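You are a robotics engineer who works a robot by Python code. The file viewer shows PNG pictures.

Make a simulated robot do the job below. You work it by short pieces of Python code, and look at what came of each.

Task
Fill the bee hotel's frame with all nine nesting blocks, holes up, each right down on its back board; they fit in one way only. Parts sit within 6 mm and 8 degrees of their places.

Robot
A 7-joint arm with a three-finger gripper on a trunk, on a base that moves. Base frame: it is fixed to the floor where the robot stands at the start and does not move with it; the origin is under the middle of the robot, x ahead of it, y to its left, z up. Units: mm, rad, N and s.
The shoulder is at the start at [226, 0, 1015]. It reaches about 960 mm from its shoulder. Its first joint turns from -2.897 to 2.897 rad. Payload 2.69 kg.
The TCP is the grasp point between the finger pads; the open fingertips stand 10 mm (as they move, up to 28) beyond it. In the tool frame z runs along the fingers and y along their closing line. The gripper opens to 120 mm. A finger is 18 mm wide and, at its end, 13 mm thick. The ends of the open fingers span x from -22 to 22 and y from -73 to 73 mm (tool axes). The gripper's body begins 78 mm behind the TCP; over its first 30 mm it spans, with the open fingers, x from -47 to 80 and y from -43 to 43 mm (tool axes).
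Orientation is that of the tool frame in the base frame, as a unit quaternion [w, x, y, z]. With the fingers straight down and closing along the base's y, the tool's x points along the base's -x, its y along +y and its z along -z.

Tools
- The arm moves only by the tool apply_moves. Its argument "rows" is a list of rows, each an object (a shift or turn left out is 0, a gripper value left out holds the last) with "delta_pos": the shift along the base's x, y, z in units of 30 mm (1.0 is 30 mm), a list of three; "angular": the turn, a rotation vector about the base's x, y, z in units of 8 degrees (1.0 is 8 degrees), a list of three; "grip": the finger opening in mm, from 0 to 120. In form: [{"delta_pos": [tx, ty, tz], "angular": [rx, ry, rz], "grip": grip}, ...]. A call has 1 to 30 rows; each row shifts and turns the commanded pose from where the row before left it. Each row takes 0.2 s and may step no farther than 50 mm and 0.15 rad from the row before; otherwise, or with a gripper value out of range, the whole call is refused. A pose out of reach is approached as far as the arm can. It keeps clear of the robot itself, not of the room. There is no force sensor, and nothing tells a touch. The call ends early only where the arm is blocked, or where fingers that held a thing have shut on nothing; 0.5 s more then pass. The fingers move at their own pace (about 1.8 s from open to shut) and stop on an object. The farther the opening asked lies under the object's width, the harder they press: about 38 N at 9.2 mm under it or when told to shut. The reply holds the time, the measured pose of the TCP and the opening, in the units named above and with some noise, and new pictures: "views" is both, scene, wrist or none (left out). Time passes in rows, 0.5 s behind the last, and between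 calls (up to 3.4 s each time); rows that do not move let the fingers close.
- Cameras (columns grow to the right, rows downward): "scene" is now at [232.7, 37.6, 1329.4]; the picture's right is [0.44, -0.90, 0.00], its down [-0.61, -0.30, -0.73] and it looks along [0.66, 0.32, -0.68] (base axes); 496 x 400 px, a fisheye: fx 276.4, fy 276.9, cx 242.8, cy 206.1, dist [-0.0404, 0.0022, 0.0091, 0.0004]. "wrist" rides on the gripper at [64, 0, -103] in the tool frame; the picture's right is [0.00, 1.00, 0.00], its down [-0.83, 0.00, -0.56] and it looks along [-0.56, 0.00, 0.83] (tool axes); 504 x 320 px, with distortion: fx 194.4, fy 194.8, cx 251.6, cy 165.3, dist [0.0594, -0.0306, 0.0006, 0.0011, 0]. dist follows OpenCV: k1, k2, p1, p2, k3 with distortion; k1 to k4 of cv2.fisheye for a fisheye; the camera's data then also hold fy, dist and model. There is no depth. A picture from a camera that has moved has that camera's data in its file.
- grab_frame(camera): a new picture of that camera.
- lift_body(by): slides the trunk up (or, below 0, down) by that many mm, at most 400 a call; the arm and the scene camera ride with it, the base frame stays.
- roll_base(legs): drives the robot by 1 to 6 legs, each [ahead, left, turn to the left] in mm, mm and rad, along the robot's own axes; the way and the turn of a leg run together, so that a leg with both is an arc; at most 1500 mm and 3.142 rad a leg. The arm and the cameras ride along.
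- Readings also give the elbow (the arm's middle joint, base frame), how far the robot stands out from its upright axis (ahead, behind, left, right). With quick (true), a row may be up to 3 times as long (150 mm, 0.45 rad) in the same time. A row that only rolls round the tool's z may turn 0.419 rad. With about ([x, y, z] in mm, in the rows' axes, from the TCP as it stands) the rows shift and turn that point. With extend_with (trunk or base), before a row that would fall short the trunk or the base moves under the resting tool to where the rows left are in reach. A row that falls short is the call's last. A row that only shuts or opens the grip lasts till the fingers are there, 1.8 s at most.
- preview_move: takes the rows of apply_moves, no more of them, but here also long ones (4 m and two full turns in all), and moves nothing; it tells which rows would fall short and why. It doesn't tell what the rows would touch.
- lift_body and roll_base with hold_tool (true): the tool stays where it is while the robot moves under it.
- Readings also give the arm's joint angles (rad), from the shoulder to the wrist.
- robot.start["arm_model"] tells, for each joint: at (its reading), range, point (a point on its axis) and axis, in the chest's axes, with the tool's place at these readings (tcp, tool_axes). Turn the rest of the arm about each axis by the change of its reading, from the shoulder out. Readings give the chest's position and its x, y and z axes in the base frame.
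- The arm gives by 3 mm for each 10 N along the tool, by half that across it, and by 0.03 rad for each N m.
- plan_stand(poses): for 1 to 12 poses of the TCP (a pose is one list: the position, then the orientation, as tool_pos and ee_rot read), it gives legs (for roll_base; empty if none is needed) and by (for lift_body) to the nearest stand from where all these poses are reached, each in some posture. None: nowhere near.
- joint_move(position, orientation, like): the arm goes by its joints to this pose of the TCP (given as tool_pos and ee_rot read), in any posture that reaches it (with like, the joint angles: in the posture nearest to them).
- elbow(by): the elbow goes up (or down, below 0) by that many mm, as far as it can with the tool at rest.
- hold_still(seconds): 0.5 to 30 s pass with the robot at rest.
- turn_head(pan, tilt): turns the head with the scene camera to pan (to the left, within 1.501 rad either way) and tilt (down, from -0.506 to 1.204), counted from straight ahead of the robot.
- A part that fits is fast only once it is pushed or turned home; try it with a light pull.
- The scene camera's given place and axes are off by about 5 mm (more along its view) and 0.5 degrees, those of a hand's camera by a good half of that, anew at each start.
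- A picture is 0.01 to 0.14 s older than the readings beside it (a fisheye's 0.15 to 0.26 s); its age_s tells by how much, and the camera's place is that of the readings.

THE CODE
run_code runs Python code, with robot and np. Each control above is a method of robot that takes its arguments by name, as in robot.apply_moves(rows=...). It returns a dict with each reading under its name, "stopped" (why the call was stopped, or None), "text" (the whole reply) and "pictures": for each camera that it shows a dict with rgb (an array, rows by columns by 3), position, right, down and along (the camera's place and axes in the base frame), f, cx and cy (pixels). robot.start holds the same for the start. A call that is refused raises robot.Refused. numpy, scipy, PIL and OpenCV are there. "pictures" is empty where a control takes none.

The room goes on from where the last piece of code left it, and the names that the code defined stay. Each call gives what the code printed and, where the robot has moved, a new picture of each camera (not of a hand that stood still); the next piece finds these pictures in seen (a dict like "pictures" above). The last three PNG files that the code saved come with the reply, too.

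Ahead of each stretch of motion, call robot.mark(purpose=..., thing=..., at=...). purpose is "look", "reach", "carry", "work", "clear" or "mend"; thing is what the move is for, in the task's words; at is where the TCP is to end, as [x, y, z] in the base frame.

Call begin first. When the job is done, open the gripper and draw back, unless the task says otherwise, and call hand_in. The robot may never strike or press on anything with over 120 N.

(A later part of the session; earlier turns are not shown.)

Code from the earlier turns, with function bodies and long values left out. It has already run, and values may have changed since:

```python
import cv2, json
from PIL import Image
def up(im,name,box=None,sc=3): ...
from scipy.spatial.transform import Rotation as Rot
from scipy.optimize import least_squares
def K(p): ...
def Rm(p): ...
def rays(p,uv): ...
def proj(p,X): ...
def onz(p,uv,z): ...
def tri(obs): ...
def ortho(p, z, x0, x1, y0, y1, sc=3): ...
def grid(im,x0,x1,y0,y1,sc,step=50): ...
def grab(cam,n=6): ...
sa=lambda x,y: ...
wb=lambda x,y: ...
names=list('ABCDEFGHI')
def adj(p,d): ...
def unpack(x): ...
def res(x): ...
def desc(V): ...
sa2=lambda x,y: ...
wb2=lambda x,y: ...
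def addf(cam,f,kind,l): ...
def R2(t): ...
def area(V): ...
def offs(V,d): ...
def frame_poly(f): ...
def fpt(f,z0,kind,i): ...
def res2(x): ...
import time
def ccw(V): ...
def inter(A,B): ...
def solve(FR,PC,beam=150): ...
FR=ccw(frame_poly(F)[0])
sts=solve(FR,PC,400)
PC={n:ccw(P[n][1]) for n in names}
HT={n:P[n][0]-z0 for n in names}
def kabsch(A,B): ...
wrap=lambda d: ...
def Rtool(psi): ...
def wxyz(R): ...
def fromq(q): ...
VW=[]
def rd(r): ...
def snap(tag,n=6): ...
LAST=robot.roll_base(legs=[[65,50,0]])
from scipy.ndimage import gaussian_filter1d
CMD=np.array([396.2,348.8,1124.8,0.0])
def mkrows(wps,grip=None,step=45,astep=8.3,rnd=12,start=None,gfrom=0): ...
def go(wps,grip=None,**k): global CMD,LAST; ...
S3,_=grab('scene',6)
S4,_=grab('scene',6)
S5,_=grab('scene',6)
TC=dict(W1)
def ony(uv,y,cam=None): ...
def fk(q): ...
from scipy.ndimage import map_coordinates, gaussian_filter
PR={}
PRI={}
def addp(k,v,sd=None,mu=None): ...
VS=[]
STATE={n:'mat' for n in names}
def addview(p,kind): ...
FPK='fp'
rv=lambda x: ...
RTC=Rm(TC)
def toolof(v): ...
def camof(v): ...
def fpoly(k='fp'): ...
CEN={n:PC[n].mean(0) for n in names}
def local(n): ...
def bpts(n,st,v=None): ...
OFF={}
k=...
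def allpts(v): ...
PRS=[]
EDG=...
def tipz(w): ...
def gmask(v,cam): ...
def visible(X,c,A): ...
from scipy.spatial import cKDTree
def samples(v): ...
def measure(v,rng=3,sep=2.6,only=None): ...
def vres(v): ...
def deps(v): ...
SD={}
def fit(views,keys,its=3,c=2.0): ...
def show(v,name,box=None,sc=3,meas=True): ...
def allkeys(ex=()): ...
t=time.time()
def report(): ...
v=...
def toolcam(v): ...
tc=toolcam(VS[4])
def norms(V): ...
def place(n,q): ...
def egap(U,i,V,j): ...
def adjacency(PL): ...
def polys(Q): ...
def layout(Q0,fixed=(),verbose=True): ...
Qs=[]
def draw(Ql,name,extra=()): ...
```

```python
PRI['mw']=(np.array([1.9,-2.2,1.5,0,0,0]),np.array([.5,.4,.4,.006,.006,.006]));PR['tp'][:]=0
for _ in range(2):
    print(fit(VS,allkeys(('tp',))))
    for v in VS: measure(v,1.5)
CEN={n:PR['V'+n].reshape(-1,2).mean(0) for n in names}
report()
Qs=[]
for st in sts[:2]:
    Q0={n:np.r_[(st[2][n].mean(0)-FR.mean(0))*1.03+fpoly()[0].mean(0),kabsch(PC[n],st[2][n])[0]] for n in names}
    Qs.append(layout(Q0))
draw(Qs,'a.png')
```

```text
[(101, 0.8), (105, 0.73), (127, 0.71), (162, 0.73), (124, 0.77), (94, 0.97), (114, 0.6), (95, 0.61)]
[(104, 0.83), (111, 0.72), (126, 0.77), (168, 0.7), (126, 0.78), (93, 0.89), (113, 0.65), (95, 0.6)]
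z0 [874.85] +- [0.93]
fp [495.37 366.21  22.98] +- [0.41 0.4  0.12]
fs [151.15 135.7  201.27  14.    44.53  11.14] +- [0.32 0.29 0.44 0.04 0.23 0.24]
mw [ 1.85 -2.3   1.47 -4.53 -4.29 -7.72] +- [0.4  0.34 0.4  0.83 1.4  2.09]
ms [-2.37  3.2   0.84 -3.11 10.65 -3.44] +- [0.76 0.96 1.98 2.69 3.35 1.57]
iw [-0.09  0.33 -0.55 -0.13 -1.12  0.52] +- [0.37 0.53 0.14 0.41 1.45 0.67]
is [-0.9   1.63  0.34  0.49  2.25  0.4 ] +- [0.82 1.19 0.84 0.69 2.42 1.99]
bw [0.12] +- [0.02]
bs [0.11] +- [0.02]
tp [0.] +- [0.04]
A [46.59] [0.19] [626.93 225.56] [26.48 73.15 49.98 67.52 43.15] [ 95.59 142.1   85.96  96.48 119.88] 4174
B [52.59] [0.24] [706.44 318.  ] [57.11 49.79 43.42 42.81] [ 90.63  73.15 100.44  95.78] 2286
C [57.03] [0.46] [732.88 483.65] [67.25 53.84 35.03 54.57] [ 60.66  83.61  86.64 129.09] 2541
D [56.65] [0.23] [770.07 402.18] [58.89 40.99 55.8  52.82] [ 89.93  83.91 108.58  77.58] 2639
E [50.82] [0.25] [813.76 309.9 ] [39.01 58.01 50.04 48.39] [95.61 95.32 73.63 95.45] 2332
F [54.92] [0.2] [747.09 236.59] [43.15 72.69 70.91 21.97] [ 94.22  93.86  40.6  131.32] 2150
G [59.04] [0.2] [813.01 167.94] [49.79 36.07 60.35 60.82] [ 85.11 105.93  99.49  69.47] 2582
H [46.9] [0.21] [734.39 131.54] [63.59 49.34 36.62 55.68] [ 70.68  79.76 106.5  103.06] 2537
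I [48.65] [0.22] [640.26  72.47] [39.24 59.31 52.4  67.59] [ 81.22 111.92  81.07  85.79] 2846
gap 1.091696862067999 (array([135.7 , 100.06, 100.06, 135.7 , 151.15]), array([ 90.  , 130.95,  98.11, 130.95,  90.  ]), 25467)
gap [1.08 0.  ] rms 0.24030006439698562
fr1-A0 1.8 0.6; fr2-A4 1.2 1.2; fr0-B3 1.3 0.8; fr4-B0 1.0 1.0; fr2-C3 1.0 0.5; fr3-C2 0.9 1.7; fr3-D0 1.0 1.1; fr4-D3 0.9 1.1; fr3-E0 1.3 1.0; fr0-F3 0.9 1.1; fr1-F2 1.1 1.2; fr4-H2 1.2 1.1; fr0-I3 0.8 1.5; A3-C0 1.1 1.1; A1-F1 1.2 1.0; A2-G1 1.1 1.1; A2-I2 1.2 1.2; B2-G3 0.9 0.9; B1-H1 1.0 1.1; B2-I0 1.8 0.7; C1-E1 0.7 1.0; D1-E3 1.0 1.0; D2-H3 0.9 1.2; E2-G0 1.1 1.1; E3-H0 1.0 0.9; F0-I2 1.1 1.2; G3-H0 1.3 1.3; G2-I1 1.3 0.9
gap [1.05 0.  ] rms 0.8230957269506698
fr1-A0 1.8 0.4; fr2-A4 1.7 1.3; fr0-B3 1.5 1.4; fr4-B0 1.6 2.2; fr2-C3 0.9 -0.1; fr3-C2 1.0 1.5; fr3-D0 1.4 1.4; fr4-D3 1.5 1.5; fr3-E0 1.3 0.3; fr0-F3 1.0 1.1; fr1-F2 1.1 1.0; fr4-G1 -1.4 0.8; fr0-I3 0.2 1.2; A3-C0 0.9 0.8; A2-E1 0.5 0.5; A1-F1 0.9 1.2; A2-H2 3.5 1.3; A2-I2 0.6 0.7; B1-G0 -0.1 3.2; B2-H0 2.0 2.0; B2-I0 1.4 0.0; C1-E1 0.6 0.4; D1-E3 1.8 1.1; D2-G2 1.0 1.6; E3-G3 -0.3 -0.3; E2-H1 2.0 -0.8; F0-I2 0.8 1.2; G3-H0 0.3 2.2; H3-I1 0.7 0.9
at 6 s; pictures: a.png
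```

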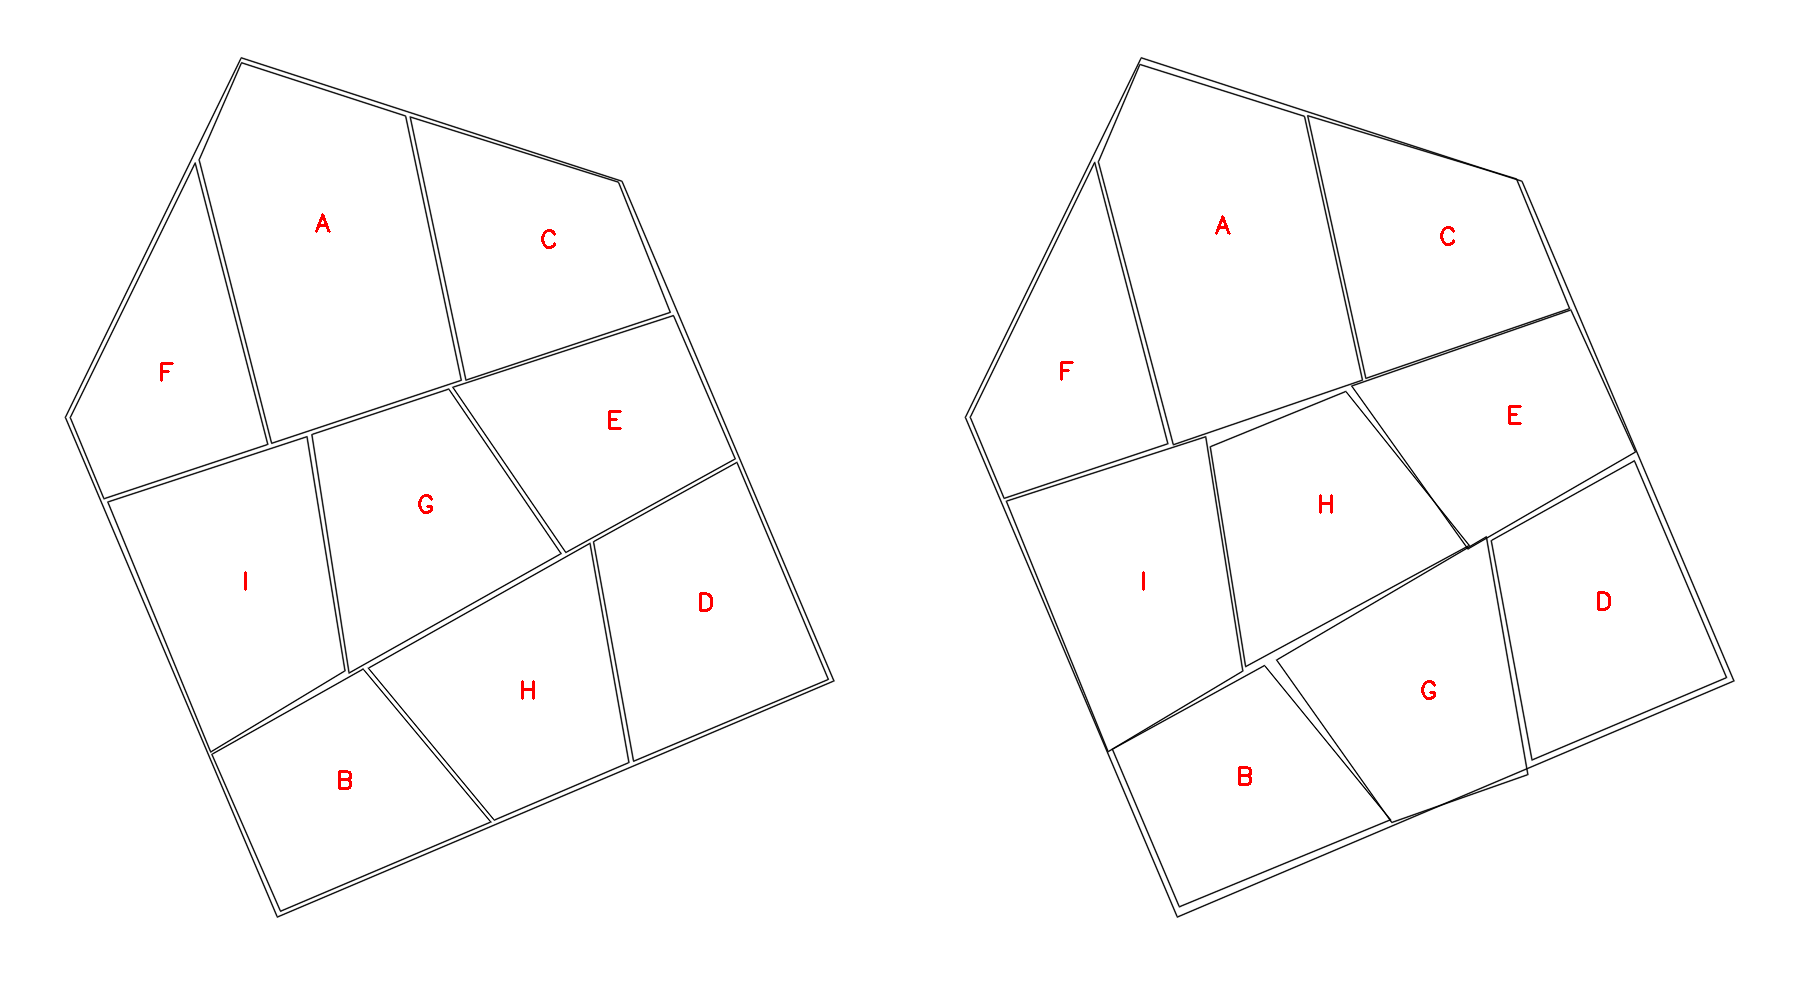

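```python
Q=Qs[0]
def centroid(V):
    c=V[:,0]*np.roll(V[:,1],-1)-V[:,1]*np.roll(V[:,0],-1);return ((V+np.roll(V,-1,0))*c[:,None]).sum(0)/(3*c.sum())
def grasp(n,i,ds=0):
    V=local(n);u,nu,L=norms(V);s0=(centroid(V)-V[i])@u[i]+ds
    S=(V-V[i])@u[i];Dp=-(V-V[i])@nu[i];Wd=0
    for x in np.linspace(s0-8.5,s0+8.5,35):
        for j in range(len(V)):
            k=(j+1)%len(V)
            if (S[j]-x)*(S[k]-x)<=0:
                w=Dp[j]+(Dp[k]-Dp[j])*(x-S[j])/(S[k]-S[j])
                if w>Wd: Wd=w;xc=x
    c=V[i]+u[i]*s0-nu[i]*Wd/2;psi=np.degrees(np.arctan2(nu[i][1],nu[i][0]))-90
    return dict(n=n,c=c,psi=psi,W=Wd,s=s0,L=L[i],xc=xc)
def feet(c,psi,w):
    return [np.array([[x0,sg*w/2],[x1,sg*w/2],[x1,sg*(w/2+13.5)],[x0,sg*(w/2+13.5)]])@R2(np.radians(psi)).T+c for sg,x0,x1 in((1,4,22),(1,-22,-4),(-1,-9,9))]
def sepd(A,B):
    A,B=ccw(A),ccw(B)
    return max(max(((V-U[i])@nu).min() for i,nu in enumerate(norms(U)[1])) for U,V in((A,B),(B,A)))
GP=dict(A=(1,0),F=(1,-3),C=(0,2),I=(1,0),B=(1,0),D=(0,0),H=(0,0),E=(2,0),G=(3,0))
order='AFCIBDHEG';ex=[];im=np.full((1100,1300,3),255,np.uint8);T=lambda V:np.c_[(540-V[:,1])*2.5,(880-V[:,0])*2.5]
for k,n in enumerate(order):
    g=grasp(n,*GP[n]);ft=feet(g['c']+CEN[n],g['psi'],g['W']+16)
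    cl=sorted((round(min(sepd(f,local(m)+CEN[m]) for f in ft),1),m) for m in order[k+1:])[:2]
    print(n,{a:np.round(b,1) for a,b in g.items() if a!='n'},cl,'frame',round(min(sepd(f,fpoly()[1]) for f in ft),1),'place psi',round(g['psi']+np.degrees(Q[n][2]),1))
    ex+=feet(R2(Q[n][2])@g['c']+Q[n][:2],g['psi']+np.degrees(Q[n][2]),g['W'])
    for V in ft+[local(n)+CEN[n],fpoly()[1]]: cv2.polylines(im,[T(V).astype(np.int32)],True,(0,0,0),1,cv2.LINE_AA)
Image.fromarray(im).save('b.png');draw([Q],'a.png',ex)
```

```text
A {'c': array([1.1, 5.7]), 'psi': np.float64(-123.3), 'W': np.float64(51.9), 's': np.float64(30.2), 'L': np.float64(73.2), 'xc': np.float64(21.7)} [(np.float64(44.5), 'F'), (np.float64(60.7), 'B')] frame 42.0 place psi 14.3
F {'c': array([-0.7, -0.2]), 'psi': np.float64(-85.7), 'W': np.float64(46.1), 's': np.float64(22.0), 'L': np.float64(72.7), 'xc': np.float64(18.5)} [(np.float64(19.4), 'G'), (np.float64(27.7), 'E')] frame 105.2 place psi -165.5
C {'c': array([-0.8,  2. ]), 'psi': np.float64(-81.5), 'W': np.float64(51.5), 's': np.float64(40.9), 'L': np.float64(67.3), 'xc': np.float64(49.4)} [(np.float64(38.7), 'D'), (np.float64(123.6), 'B')] frame 11.1 place psi 12.0
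I {'c': array([-2.4, -0.3]), 'psi': np.float64(-44.3), 'W': np.float64(47.8), 's': np.float64(25.5), 'L': np.float64(59.3), 'xc': np.float64(34.0)} [(np.float64(30.7), 'H'), (np.float64(103.1), 'G')] frame 198.9 place psi -170.8
B {'c': array([-0.9, -2.4]), 'psi': np.float64(-46.5), 'W': np.float64(53.3), 's': np.float64(29.9), 'L': np.float64(49.8), 'xc': np.float64(21.4)} [(np.float64(27.1), 'D'), (np.float64(31.4), 'E')] frame 42.8 place psi -140.2
D {'c': array([-1.6,  0. ]), 'psi': np.float64(-143.8), 'W': np.float64(48.7), 's': np.float64(27.1), 'L': np.float64(58.9), 'xc': np.float64(18.6)} [(np.float64(25.0), 'E'), (np.float64(139.8), 'G')] frame 40.3 place psi -157.2
H {'c': array([-0.9,  0.3]), 'psi': np.float64(-152.3), 'W': np.float64(51.8), 's': np.float64(33.6), 'L': np.float64(63.6), 'xc': np.float64(25.1)} [(np.float64(33.4), 'G'), (np.float64(134.7), 'E')] frame 171.2 place psi -60.6
E {'c': array([ 1.6, -0.4]), 'psi': np.float64(45.3), 'W': np.float64(54.8), 's': np.float64(29.5), 'L': np.float64(50.0), 'xc': np.float64(21.0)} [(np.float64(78.5), 'G')] frame 102.3 place psi 34.4
G {'c': array([-0.9,  1.4]), 'psi': np.float64(-185.4), 'W': np.float64(55.7), 's': np.float64(33.6), 'L': np.float64(60.8), 'xc': np.float64(25.1)} [] frame 176.5 place psi -240.6
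at 6 s; pictures: b.png, a.png
```

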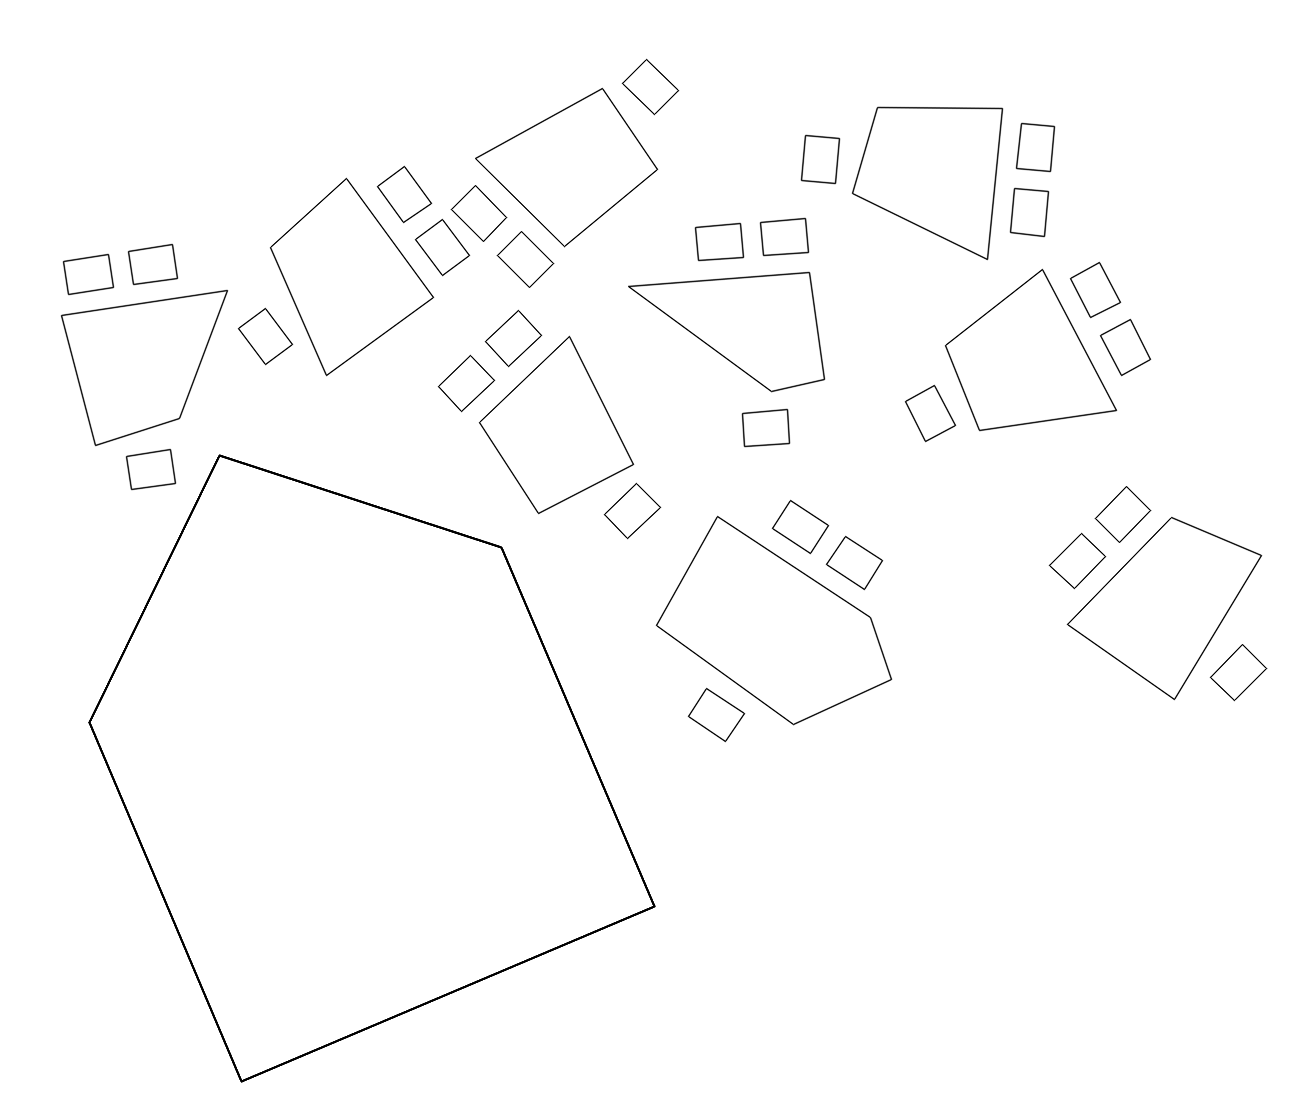

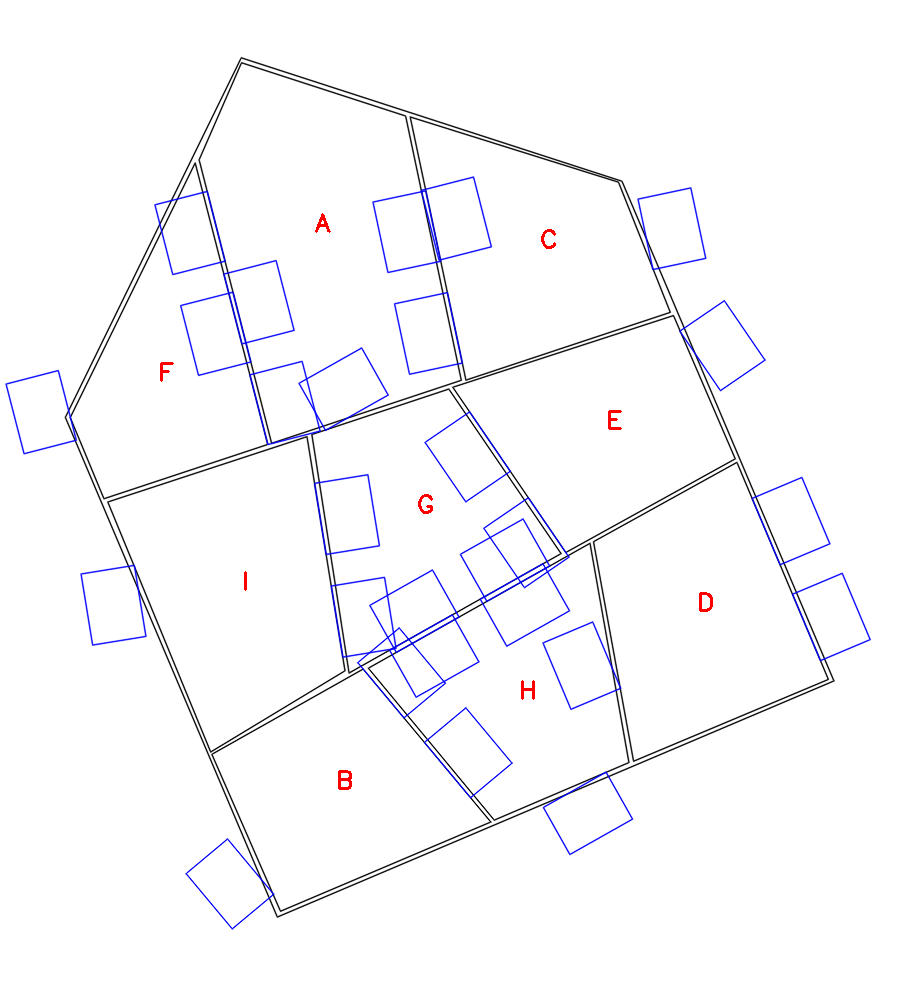

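```python
def grip(w,n=1):
    global LAST
    LAST=robot.apply_moves(rows=[{'grip':float(w)}]*n);rd(LAST);print('   err',np.array(LAST['tool_pos'])-CMD[:3])
def pickpose(n,depth):
    g=grasp(n,*GP[n]);return np.r_[g['c']+CEN[n],PR['z0'][0]+PR['h'+n][0]-depth+tipz(g['W']),g['psi']],g
GP['A']=(1,2)
tp,g=pickpose('A',11);print(tp,g)
go([tp],grip=g['W']+14,step=30);p1=snap('A open')
grip(g['W']-8);p2=snap('A shut');S6,_=grab('scene',6)
up(p1['rgb'],'a.png',(130,40,380,260),5);up(p2['rgb'],'b.png',(130,40,380,260),5);up(S6['rgb'],'c.png',(200,170,300,275),9)
```

```text
[ 629.17  232.88  938.01 -123.26] {'n': 'A', 'c': array([2.24, 7.32]), 'psi': np.float64(-123.26011069247163), 'W': np.float64(51.8149589391398), 's': np.float64(32.16366865589649), 'L': np.float64(73.15227332149243), 'xc': np.float64(23.663668655896487)}
t 7.0 pos [628.1, 233.7, 937.1] psi -123.03 zaxis [ 7.2 -0.7] w 65.7 q [0.642, 1.894, -1.295, 2.121, -1.159, 1.625, 0.543] elbow [580.5, -125.1, 1140.9] chest [191.0, 51.2, 1014.4] stopped None
   cmd [ 629.17  232.88  938.01 -123.26] err [-1.07  0.82 -0.91]
t 8.1 pos [628.6, 232.4, 938.5] psi -123.13 zaxis [ 0.1 -4.5] w 52.2 q [0.639, 1.895, -1.295, 2.117, -1.155, 1.628, 0.541] elbow [580.6, -124.3, 1137.2] chest [191.0, 51.2, 1014.3] stopped None
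   err [-0.57 -0.48  0.49]
at 8 s; pictures: scene, wrist, a.png, b.png, c.png
```

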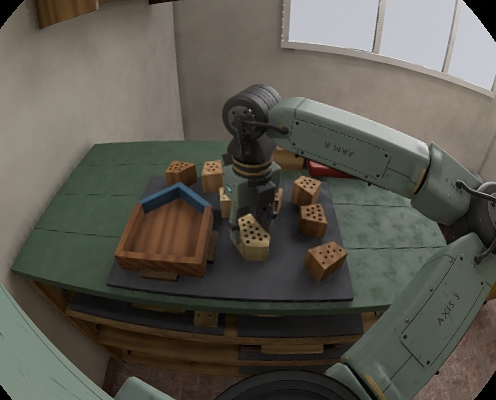

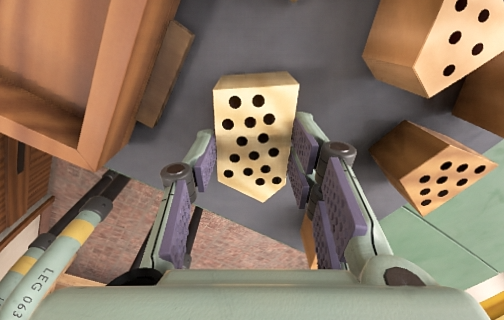

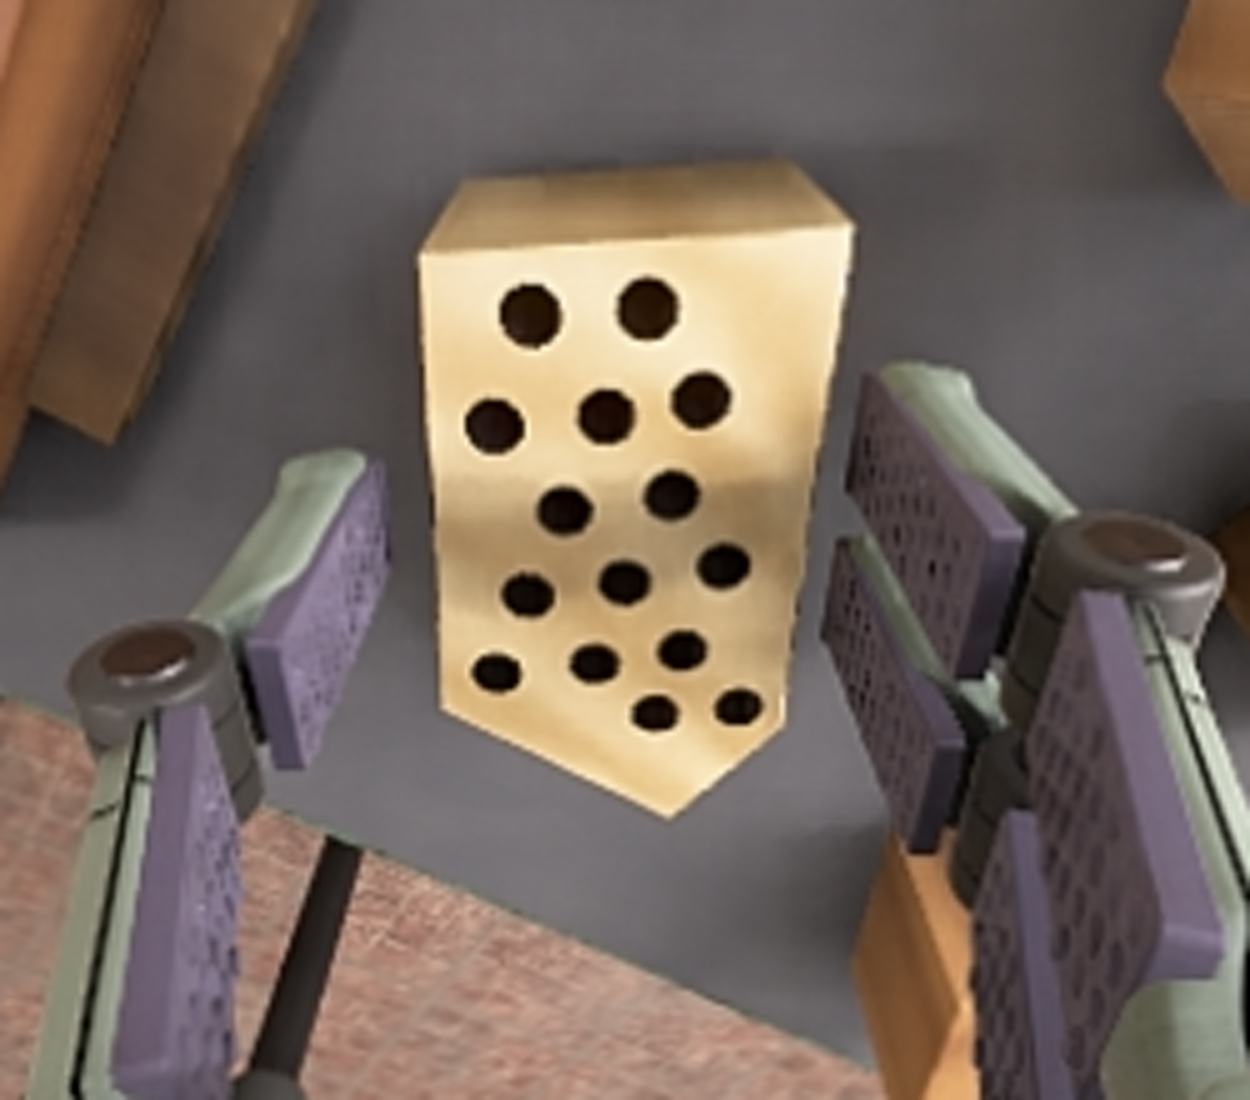

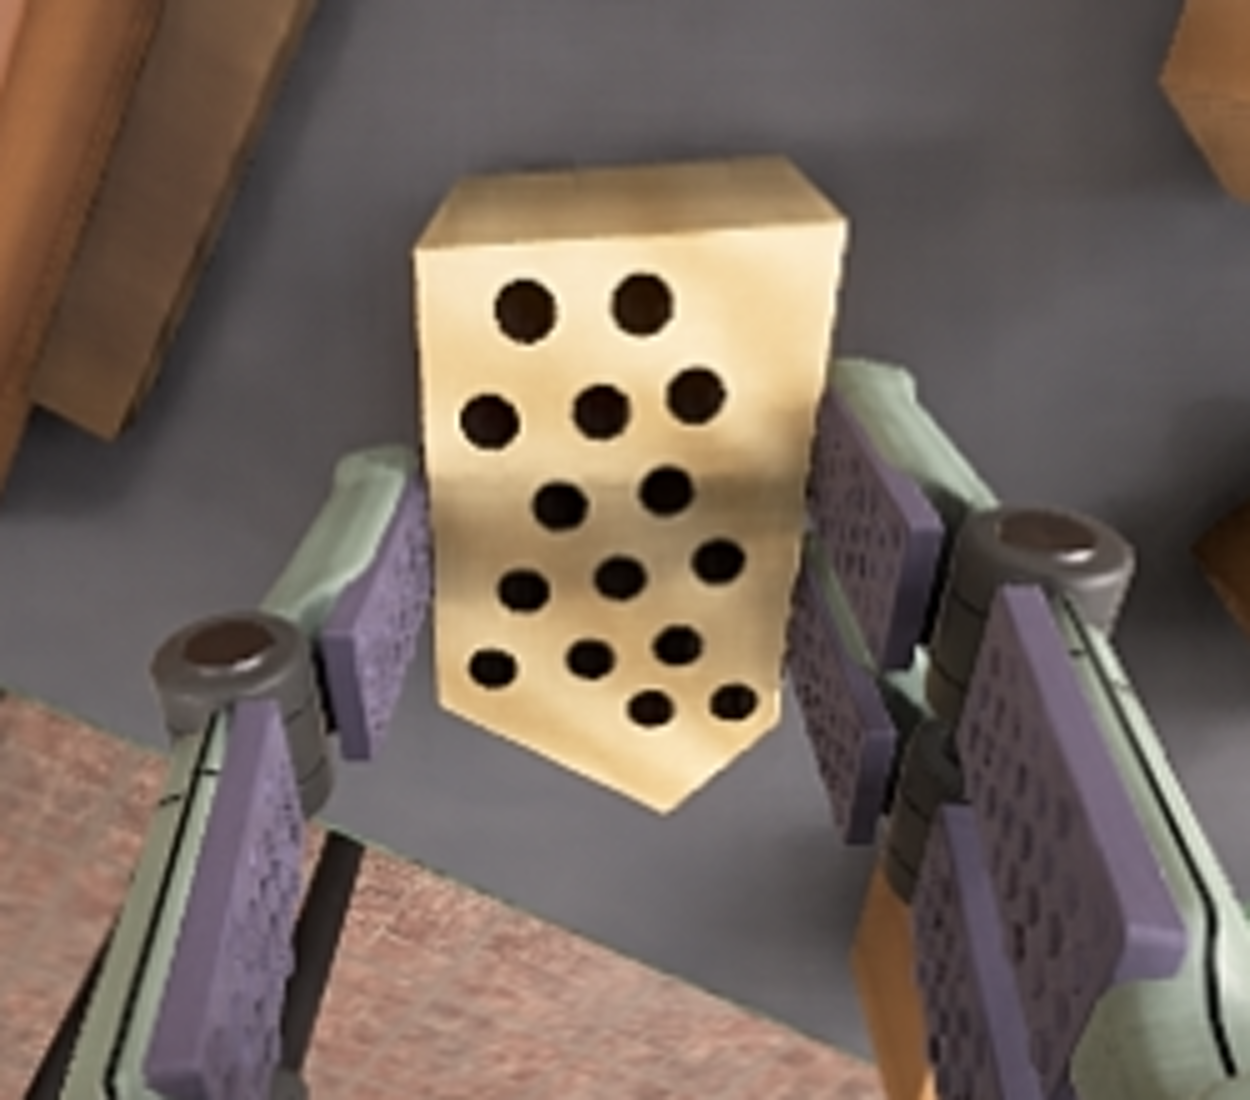

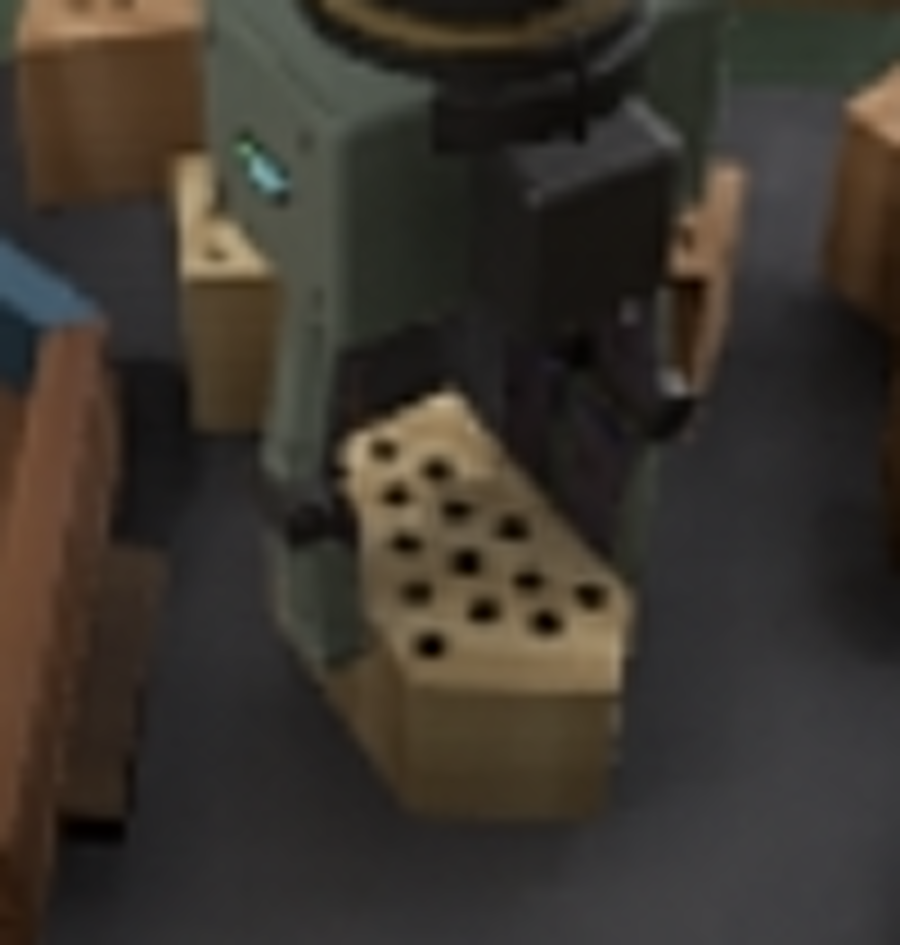

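```python
def samples(v):
    cam=camof(v);A=allpts(v);m=gmask(v,cam);uvA=proj(cam,A);Es=[];Ts=[]
    for e,(a,b,n,k) in enumerate(EDG):
        L=np.linalg.norm(uvA[a]-uvA[b]);L=min(L,350)
        if L<7: continue
        t=np.arange(2.5,L-2.4,1.)/L;Ts.append(t);Es.append(np.full(len(t),e))
    T=np.concatenate(Ts);E=np.concatenate(Es);ia=np.array([e[0] for e in EDG])[E];ib=np.array([e[1] for e in EDG])[E]
    X=A[ia]+(A[ib]-A[ia])*T[:,None];uv=proj(cam,X);d=proj(cam,X+(A[ib]-A[ia])*1e-3)-uv;d/=np.linalg.norm(d,axis=1)[:,None]+1e-12
    ok=(uv[:,0]>4)&(uv[:,0]<m.shape[1]-5)&(uv[:,1]>4)&(uv[:,1]<m.shape[0]-5)
    free=np.zeros(len(E),bool)
    if v['kind']=='w':
        t,M=toolof(v);Xt=(X-t)@M; free=(np.abs(Xt[:,1])<v['w']/2+1.5)&(uv[:,1]<260)&(Xt[:,2]<30)
    ok[ok]&=(m[uv[ok,1].round().astype(int),uv[ok,0].round().astype(int)]==0)|free[ok]
    ok[ok]&=visible(X[ok],cam['position'],A)
    return E[ok],T[ok],uv[ok],np.c_[-d[:,1],d[:,0]][ok]
FL=np.diag([-1.,1,-1])
def worldpose(n,st,v=None):
    h=PR['h'+n][0]
    if st=='mat': return np.r_[CEN[n],PR['z0'][0]+h],np.eye(3)
    q=PR[st]
    if st[0]=='p': return np.r_[q[:2],PR['z0'][0]+PR['fs'][5]+h],rv([0,0,q[2]])
    R=rv([q[4],q[5],0])@rv([0,0,q[3]])
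    if st[0]=='u': return q[:3].copy(),R
    t,M=toolof(v);return M@FL@q[:3]+t,M@FL@R
def toq(t,R):
    z=R[:,2];tl=np.array([-z[1],z[0],0]);Rz=rv(tl).T@R;return np.r_[t,np.arctan2(Rz[1,0],Rz[0,0]),tl[:2]]
def newheld(n,v,prev=None):
    if prev is None:
        t,R=worldpose(n,v['st'][n],v);tt,M=toolof(v);q=toq((M@FL).T@(t-tt),(M@FL).T@R)
    else: q=PR[prev]
    k='g%s%d'%(n,v['id']);addp(k,q,[2,2,2,.04,.03,.03]);v['st'][n]=k;STATE[n]=k;return k
def track(v,extra=()):
    for rng,c in((3.5,5),(2,3),(1.5,2)):
        measure(v,rng);o=fit([v],['c%d'%v['id'],*extra],c=c)
    print('view',v['id'],o,'dev',PR['c%d'%v['id']]*[1,1,1,1e3,1e3,1e3])
def glob(rem=False):
    if rem:
        for v in VS: measure(v,1.5)
    o=fit(VS,allkeys(('tp',)),its=2);print('global',np.mean([q[1] for q in o]).round(2),o[-3:])
U6=np.array([1,1,1,57.296,1e3,1e3])
def toolq(v):
    t,M=toolof(v);return toq(t,M@FL)*U6
v1=addview(p1,'w');track(v1)
v2=addview(p2,'w');k=newheld('A',v2);track(v2,[k])
glob(True);glob(True);report();print(PR[k]*U6,SD[k]*U6);print(toolq(v1),toolq(v2),CMD)
print(toq(*worldpose('A',k,v2))*U6,toq(*worldpose('A','mat'))*U6)
tc=toolcam(v1);cv=lambda l:[((130+(x+.5)/5)*3-.5,(40+(y+.5)/5)*3-.5) for x,y in l]
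print(ony(cv([(862,376),(845,487),(835,543),(820,632)]),32.85,tc),ony(cv([(385,462),(392,560)]),-32.85,tc))
show(v2,'a.png')
```

```text
view 8 [(119, 1.2)] dev [ 0.24 -1.09 -0.2   1.07 -2.53  0.45]
view 9 [(122, 1.19)] dev [ 0.14  0.49 -0.45  0.79 -4.75  1.17]
global 0.8 [(95, 0.67), (119, 0.79), (122, 0.78)]
global 0.81 [(93, 0.7), (118, 0.78), (123, 0.83)]
z0 [874.77] +- [0.67]
fp [495.12 366.47  23.01] +- [0.35 0.33 0.11]
fs [151.28 135.8  201.46  14.01  44.72  11.32] +- [0.28 0.26 0.39 0.03 0.19 0.21]
mw [ 1.69 -2.32  1.49 -5.31 -2.62 -8.4 ] +- [0.36 0.32 0.39 0.71 1.17 1.99]
ms [-2.59  3.03  0.2  -4.15 10.42 -4.16] +- [0.76 0.92 1.96 2.67 3.33 1.51]
iw [-0.41 -0.09 -0.51 -0.27 -1.    0.55] +- [0.29 0.45 0.13 0.35 1.25 0.59]
is [-0.71  1.19  0.33  0.79  1.13  0.28] +- [0.8  1.18 0.84 0.68 2.41 1.99]
bw [0.12] +- [0.01]
bs [0.13] +- [0.02]
tp [0.] +- [0.04]
A [46.79] [0.16] [626.66 225.64] [25.56 74.38 50.06 67.47 42.65] [ 98.27 139.33  85.99  96.32 120.09] 4177
B [52.72] [0.22] [706.51 318.25] [57.18 50.27 43.52 42.73] [ 91.39  72.63 100.43  95.56] 2297
C [57.23] [0.45] [732.79 484.1 ] [67.18 53.8  35.07 54.71] [ 60.66  83.83  86.66 128.84] 2544
D [56.74] [0.21] [770.19 402.62] [58.99 41.07 55.93 52.92] [ 89.99  83.89 108.58  77.53] 2649
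E [51.03] [0.23] [813.8  310.28] [38.93 57.93 50.16 48.38] [95.6  95.55 73.53 95.33] 2330
F [55.37] [0.14] [746.97 236.91] [43.09 72.46 70.82 21.68] [ 93.88  93.9   40.43 131.79] 2130
G [59.44] [0.16] [812.91 168.28] [49.75 36.12 60.32 60.9 ] [ 85.15 105.84  99.62  69.39] 2583
H [47.37] [0.15] [734.36 131.89] [63.16 49.32 36.74 55.71] [ 71.04  80.02 106.4  102.54] 2533
I [48.97] [0.19] [640.26  72.69] [39.28 59.17 52.41 67.84] [ 80.88 112.29  81.21  85.62] 2848
gap 1.1204899607566456 (array([135.8 , 100.16, 100.16, 135.8 , 151.28]), array([ 90.  , 130.96,  98.08, 130.96,  90.  ]), 25510)
[  6.82   2.16 -16.46 123.03  -2.85  -4.79] [0.24 0.24 0.47 0.08 3.82 1.43]
[ 628.18  233.03  937.11 -123.07    0.3    -8.17] [ 628.36  232.97  938.26 -123.11   -2.83   -5.1 ] [ 629.17  232.88  938.01 -123.26]
[626.52 226.03 921.8   -0.07  -5.29  -0.1 ] [626.93 225.56 921.56   0.    -0.     0.  ]
[[ 20.59  32.85  24.73]
 [  4.6   32.85  24.12]
 [ -4.77  32.85  24.6 ]
 [-21.09  32.85  25.03]] [[  7.33 -32.85  25.8 ]
 [ -6.61 -32.85  22.16]]
at 8 s; pictures: a.png
```

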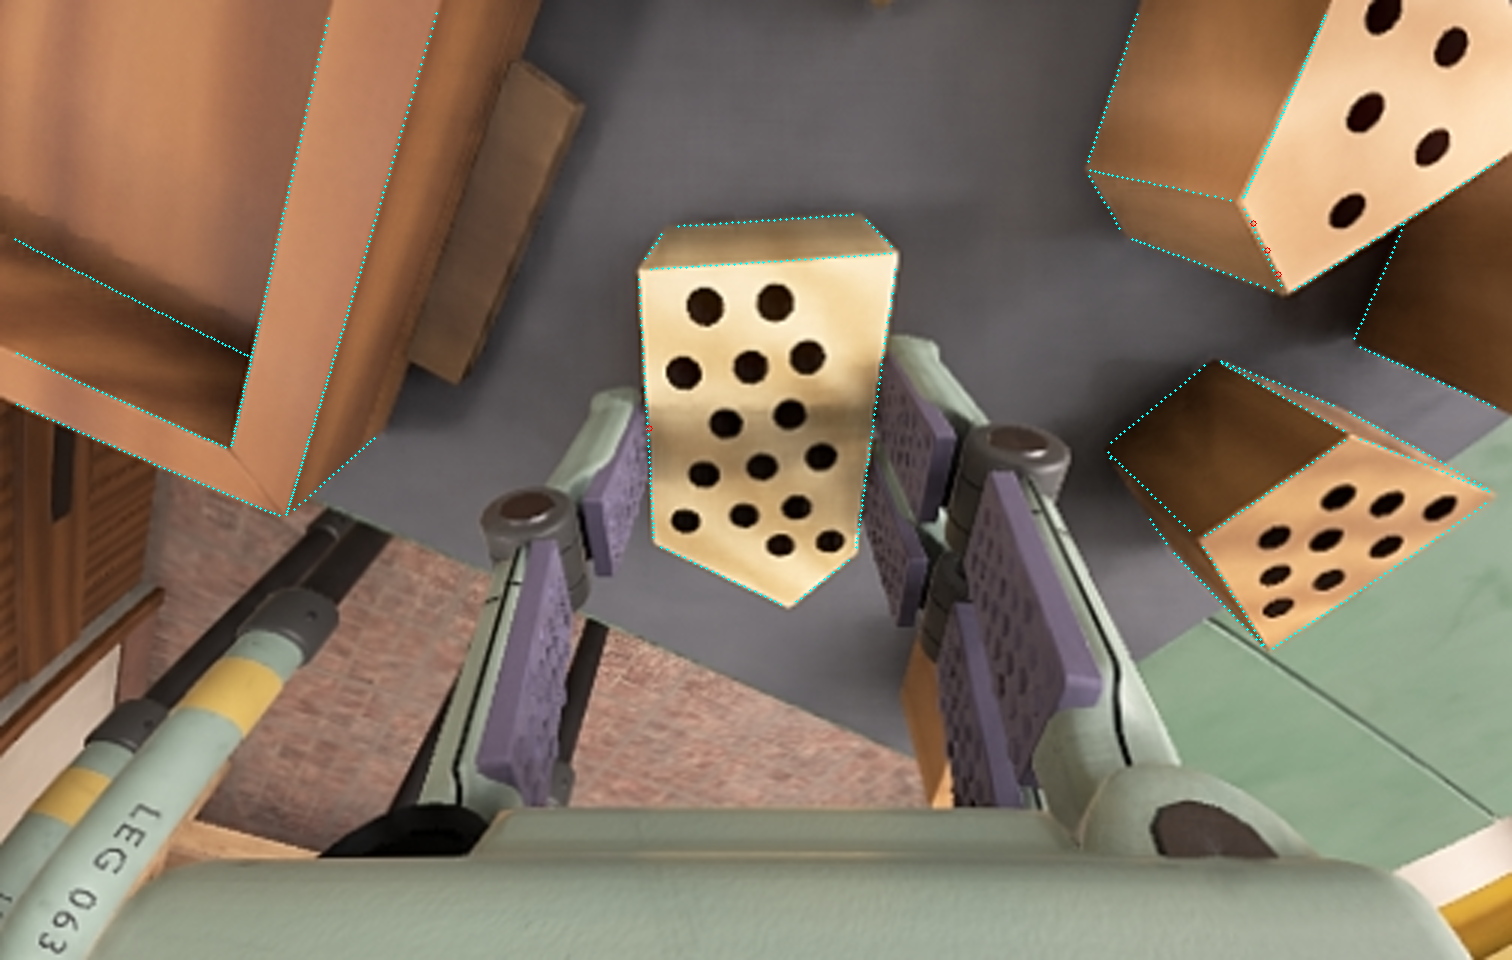

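```python
Q=layout(Q)
ZF=lambda:PR['z0'][0]+PR['fs'][5]
def fdir(u,l): return R2(PR[FPK][2])@[u,l]   # up the house, left
def tcpfor(n,q,lift,near):
    g=PR[STATE[n]];psi=q[2]-g[3];xy=q[:2]-R2(psi)@g[:2];psi=np.degrees(psi);psi=near+wrap(psi-near)
    return np.r_[xy,ZF()+PR['h'+n][0]+lift-g[2],psi]
def arc(end,zc,rise=40,fall=25,start=None):
    a=np.array(CMD if start is None else start,float);b=np.array(end,float);d=b-a
    w1=a+[0,0,min(rise,zc-a[2]),np.clip(d[3]*.1,-4,4)];out=[w1]
    for f,g in((.04,.12),(.2,.28),(.5,.52),(.8,.76),(.96,.92)):
        w=a+d*f;w[3]=a[3]+d[3]*g;w[2]=zc if f<.9 else min(zc,b[2]+fall);out.append(w)
    return out+[b]
def gaps(n,v,lvl=None):
    # clearance of the held block (bottom, top outline) to walls and placed blocks
    X=bpts(n,v['st'][n],v);m=len(X)//2;PL={'fr':fpoly(v['fp'])[0][::-1]}
    for k in names:
        if k!=n and v['st'][k][0] in 'pu': PL[k]=bpts(k,v['st'][k],v)[:len(PC[k]),:2]
    AD=adjacency(polys(Q));o=[]
    for a,i,b,j in AD:
        if a==n: a,i,b,j=b,j,a,i
        if b==n and a in PL: o.append('%s%d: bot %.1f %.1f top %.1f %.1f'%(a,i,*egap(PL[a],i,X[m:,:2],j)[:2],*egap(PL[a],i,X[:m,:2],j)[:2]))
    w=toq(*worldpose(n,v['st'][n],v));d=R2(-PR[FPK][2])@(w[:2]-Q[n][:2])
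    print(' | '.join(o));print('  off nominal (up,left)',d,'deg %.2f'%wrap(np.degrees(w[3]-Q[n][2])),'tilt',w[4:]*1e3,'bottom above board %.1f'%(w[2]-PR['h'+n][0]-ZF()),' tool-cmd',toolq(v)-np.r_[CMD[:3],wrap(CMD[3]),0,0])
def look(n,new=True):
    v=addview(snap(n),'w');k0=STATE[n];k=newheld(n,v,k0) if new else k0
    track(v,[k]);glob();print('  in hand',PR[k]*U6,'change',(PR[k]-PR[k0])*U6);gaps(n,v);show(v,'a.png');return v
tp=tcpfor('A',Q['A']+[*fdir(-5,0),0],38,14);print(tp)
robot.mark(purpose='carry',thing='nesting block (five-sided, for the gable)',at=[float(x) for x in tcpfor('A',Q['A'],0,14)[:3]])
go(arc(tp,1006,fall=14))
v=look('A')
```

```text
gap [1.1 0. ] rms 0.24897764430846314
fr1-A0 1.0 1.1; fr2-A4 1.2 1.3; fr0-B3 1.5 0.7; fr4-B0 0.8 1.2; fr2-C3 1.1 0.4; fr3-C2 0.8 1.7; fr3-D0 1.1 1.1; fr4-D3 1.0 1.0; fr3-E0 1.3 1.1; fr0-F3 0.9 1.2; fr1-F2 1.2 1.2; fr4-H2 1.2 1.2; fr0-I3 0.8 1.6; A3-C0 1.1 1.1; A1-F1 1.2 1.2; A2-G1 1.1 1.1; A2-I2 1.1 1.2; B2-G3 0.8 0.9; B1-H1 0.8 1.3; B2-I0 1.9 0.6; C1-E1 0.7 1.0; D1-E3 1.0 1.0; D2-H3 1.1 1.1; E2-G0 1.1 1.2; E3-H0 1.0 0.9; F0-I2 1.1 1.3; G3-H0 1.4 1.3; G2-I1 1.3 0.9
[626.26 420.94 987.35  14.59]
t 12.2 pos [624.7, 420.3, 986.4] psi 14.82 zaxis [-4.7  5.4] w 52.2 q [0.044, 1.873, -1.307, 1.651, -1.236, 1.792, -1.714] elbow [634.1, 69.8, 1132.0] chest [191.1, 51.2, 1014.1] stopped None
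   cmd [626.26 420.94 987.35  14.59] err [-1.56 -0.64 -0.95]
view 10 [(145, 1.27)] dev [ 0.19 -0.29  0.66 -3.61 -2.19  1.6 ]
global 0.84 [(118, 0.88), (123, 0.89), (145, 0.75)]
  in hand [  6.89   2.   -16.54 123.03   1.9   -1.91] change [ 0.08 -0.17 -0.13  0.    4.25  3.01]
fr1: bot 6.4 6.3 top 6.5 6.5 | fr2: bot 6.5 6.3 top 6.4 6.2
  off nominal (up,left) [-6.87 -0.24] deg 0.28 tilt [4.1  2.67] bottom above board 38.1  tool-cmd [-1.65 -0.87 -0.09  0.28  1.78  4.03]
at 12 s; pictures: scene, wrist, a.png
```

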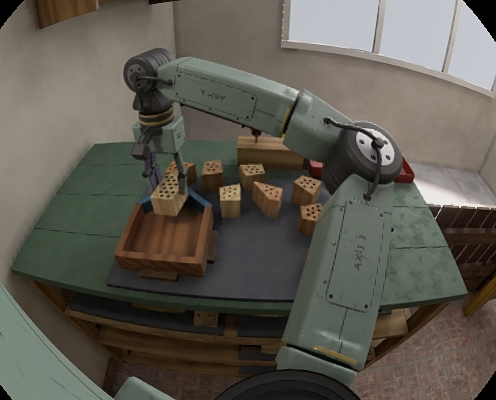

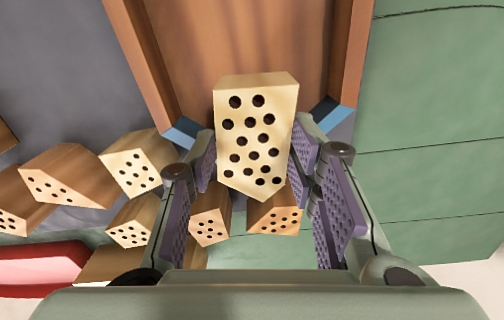

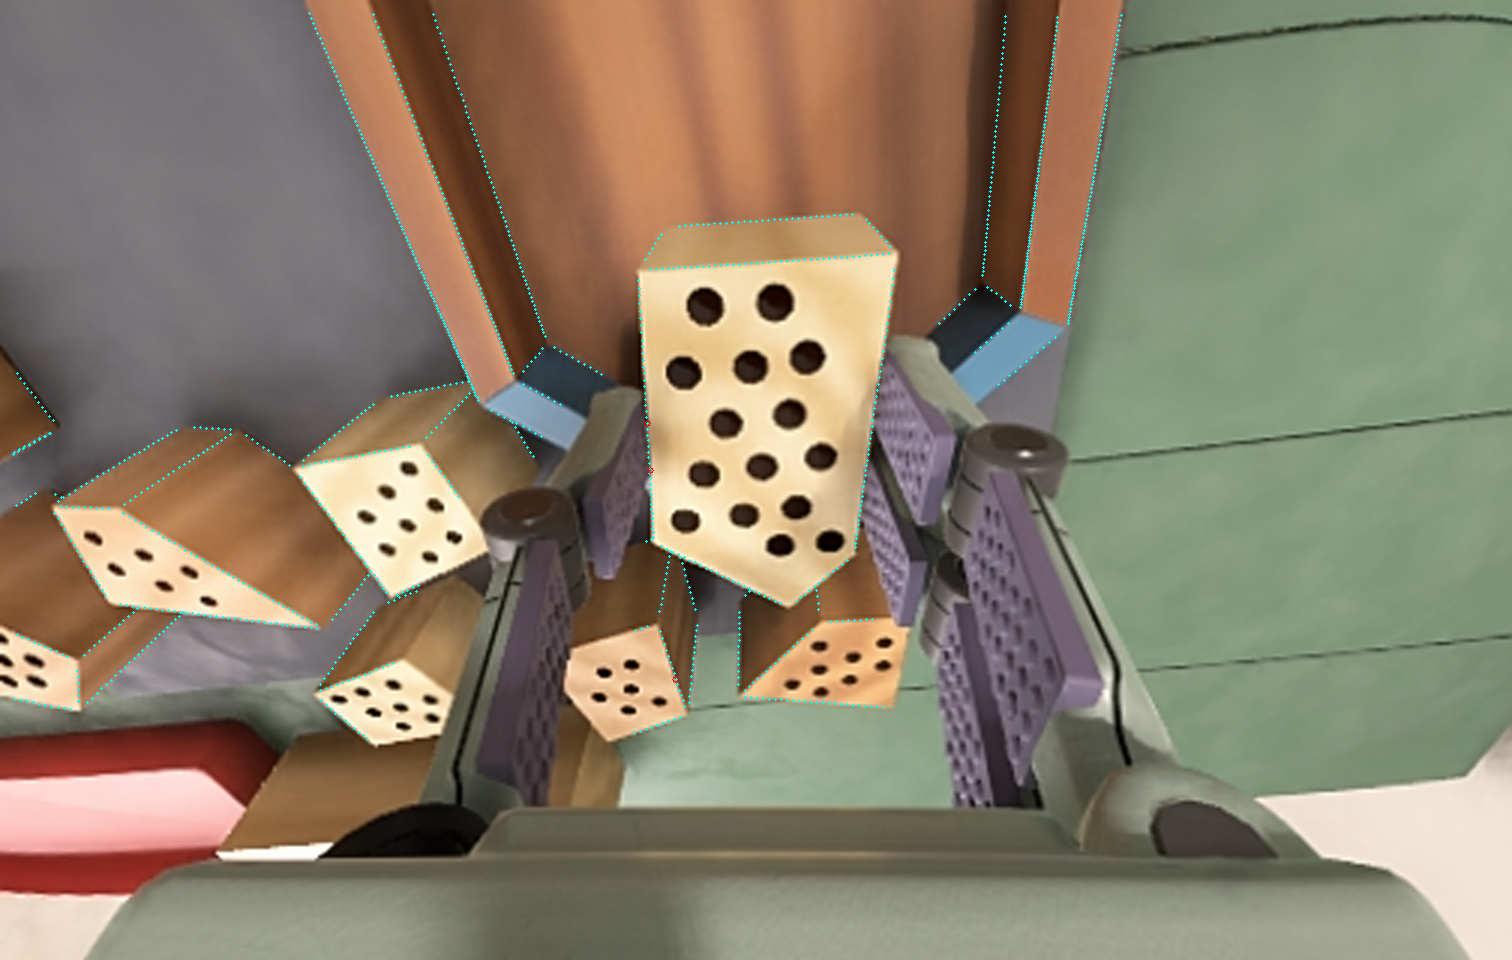

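```python
w1=tcpfor('A',Q['A']+[*fdir(-3,0),0],12,14);w2=tcpfor('A',Q['A']+[*fdir(0,0),0],3,14)
go([w1,w2],step=10)
v=look('A',False)
```

```text
t 13.5 pos [629.6, 423.7, 952.1] psi 14.48 zaxis [1.7 2.2] w 52.2 q [0.047, 1.829, -1.356, 1.682, -1.286, 1.747, -1.707] elbow [640.9, 66.8, 1115.4] chest [191.0, 51.2, 1014.1] stopped None
   cmd [630.75 423.03 952.16  14.59] err [-1.15  0.67 -0.06]
view 11 [(159, 0.81)] dev [-1.29 -0.3   0.14 -2.55  0.76  2.  ]
global 0.84 [(123, 0.91), (145, 0.75), (159, 0.71)]
  in hand [  6.91   2.03 -16.58 123.07   0.69  -2.51] change [0. 0. 0. 0. 0. 0.]
fr1: bot 2.2 2.1 top 2.2 2.2 | fr2: bot 2.9 2.8 top 3.0 2.9
  off nominal (up,left) [-1.26  0.54] deg 0.04 tilt [-0.01 -1.2 ] bottom above board 3.1  tool-cmd [-1.38 -0.01 -0.03  0.   -1.31  1.05]
at 13 s; pictures: scene, wrist, a.png
```

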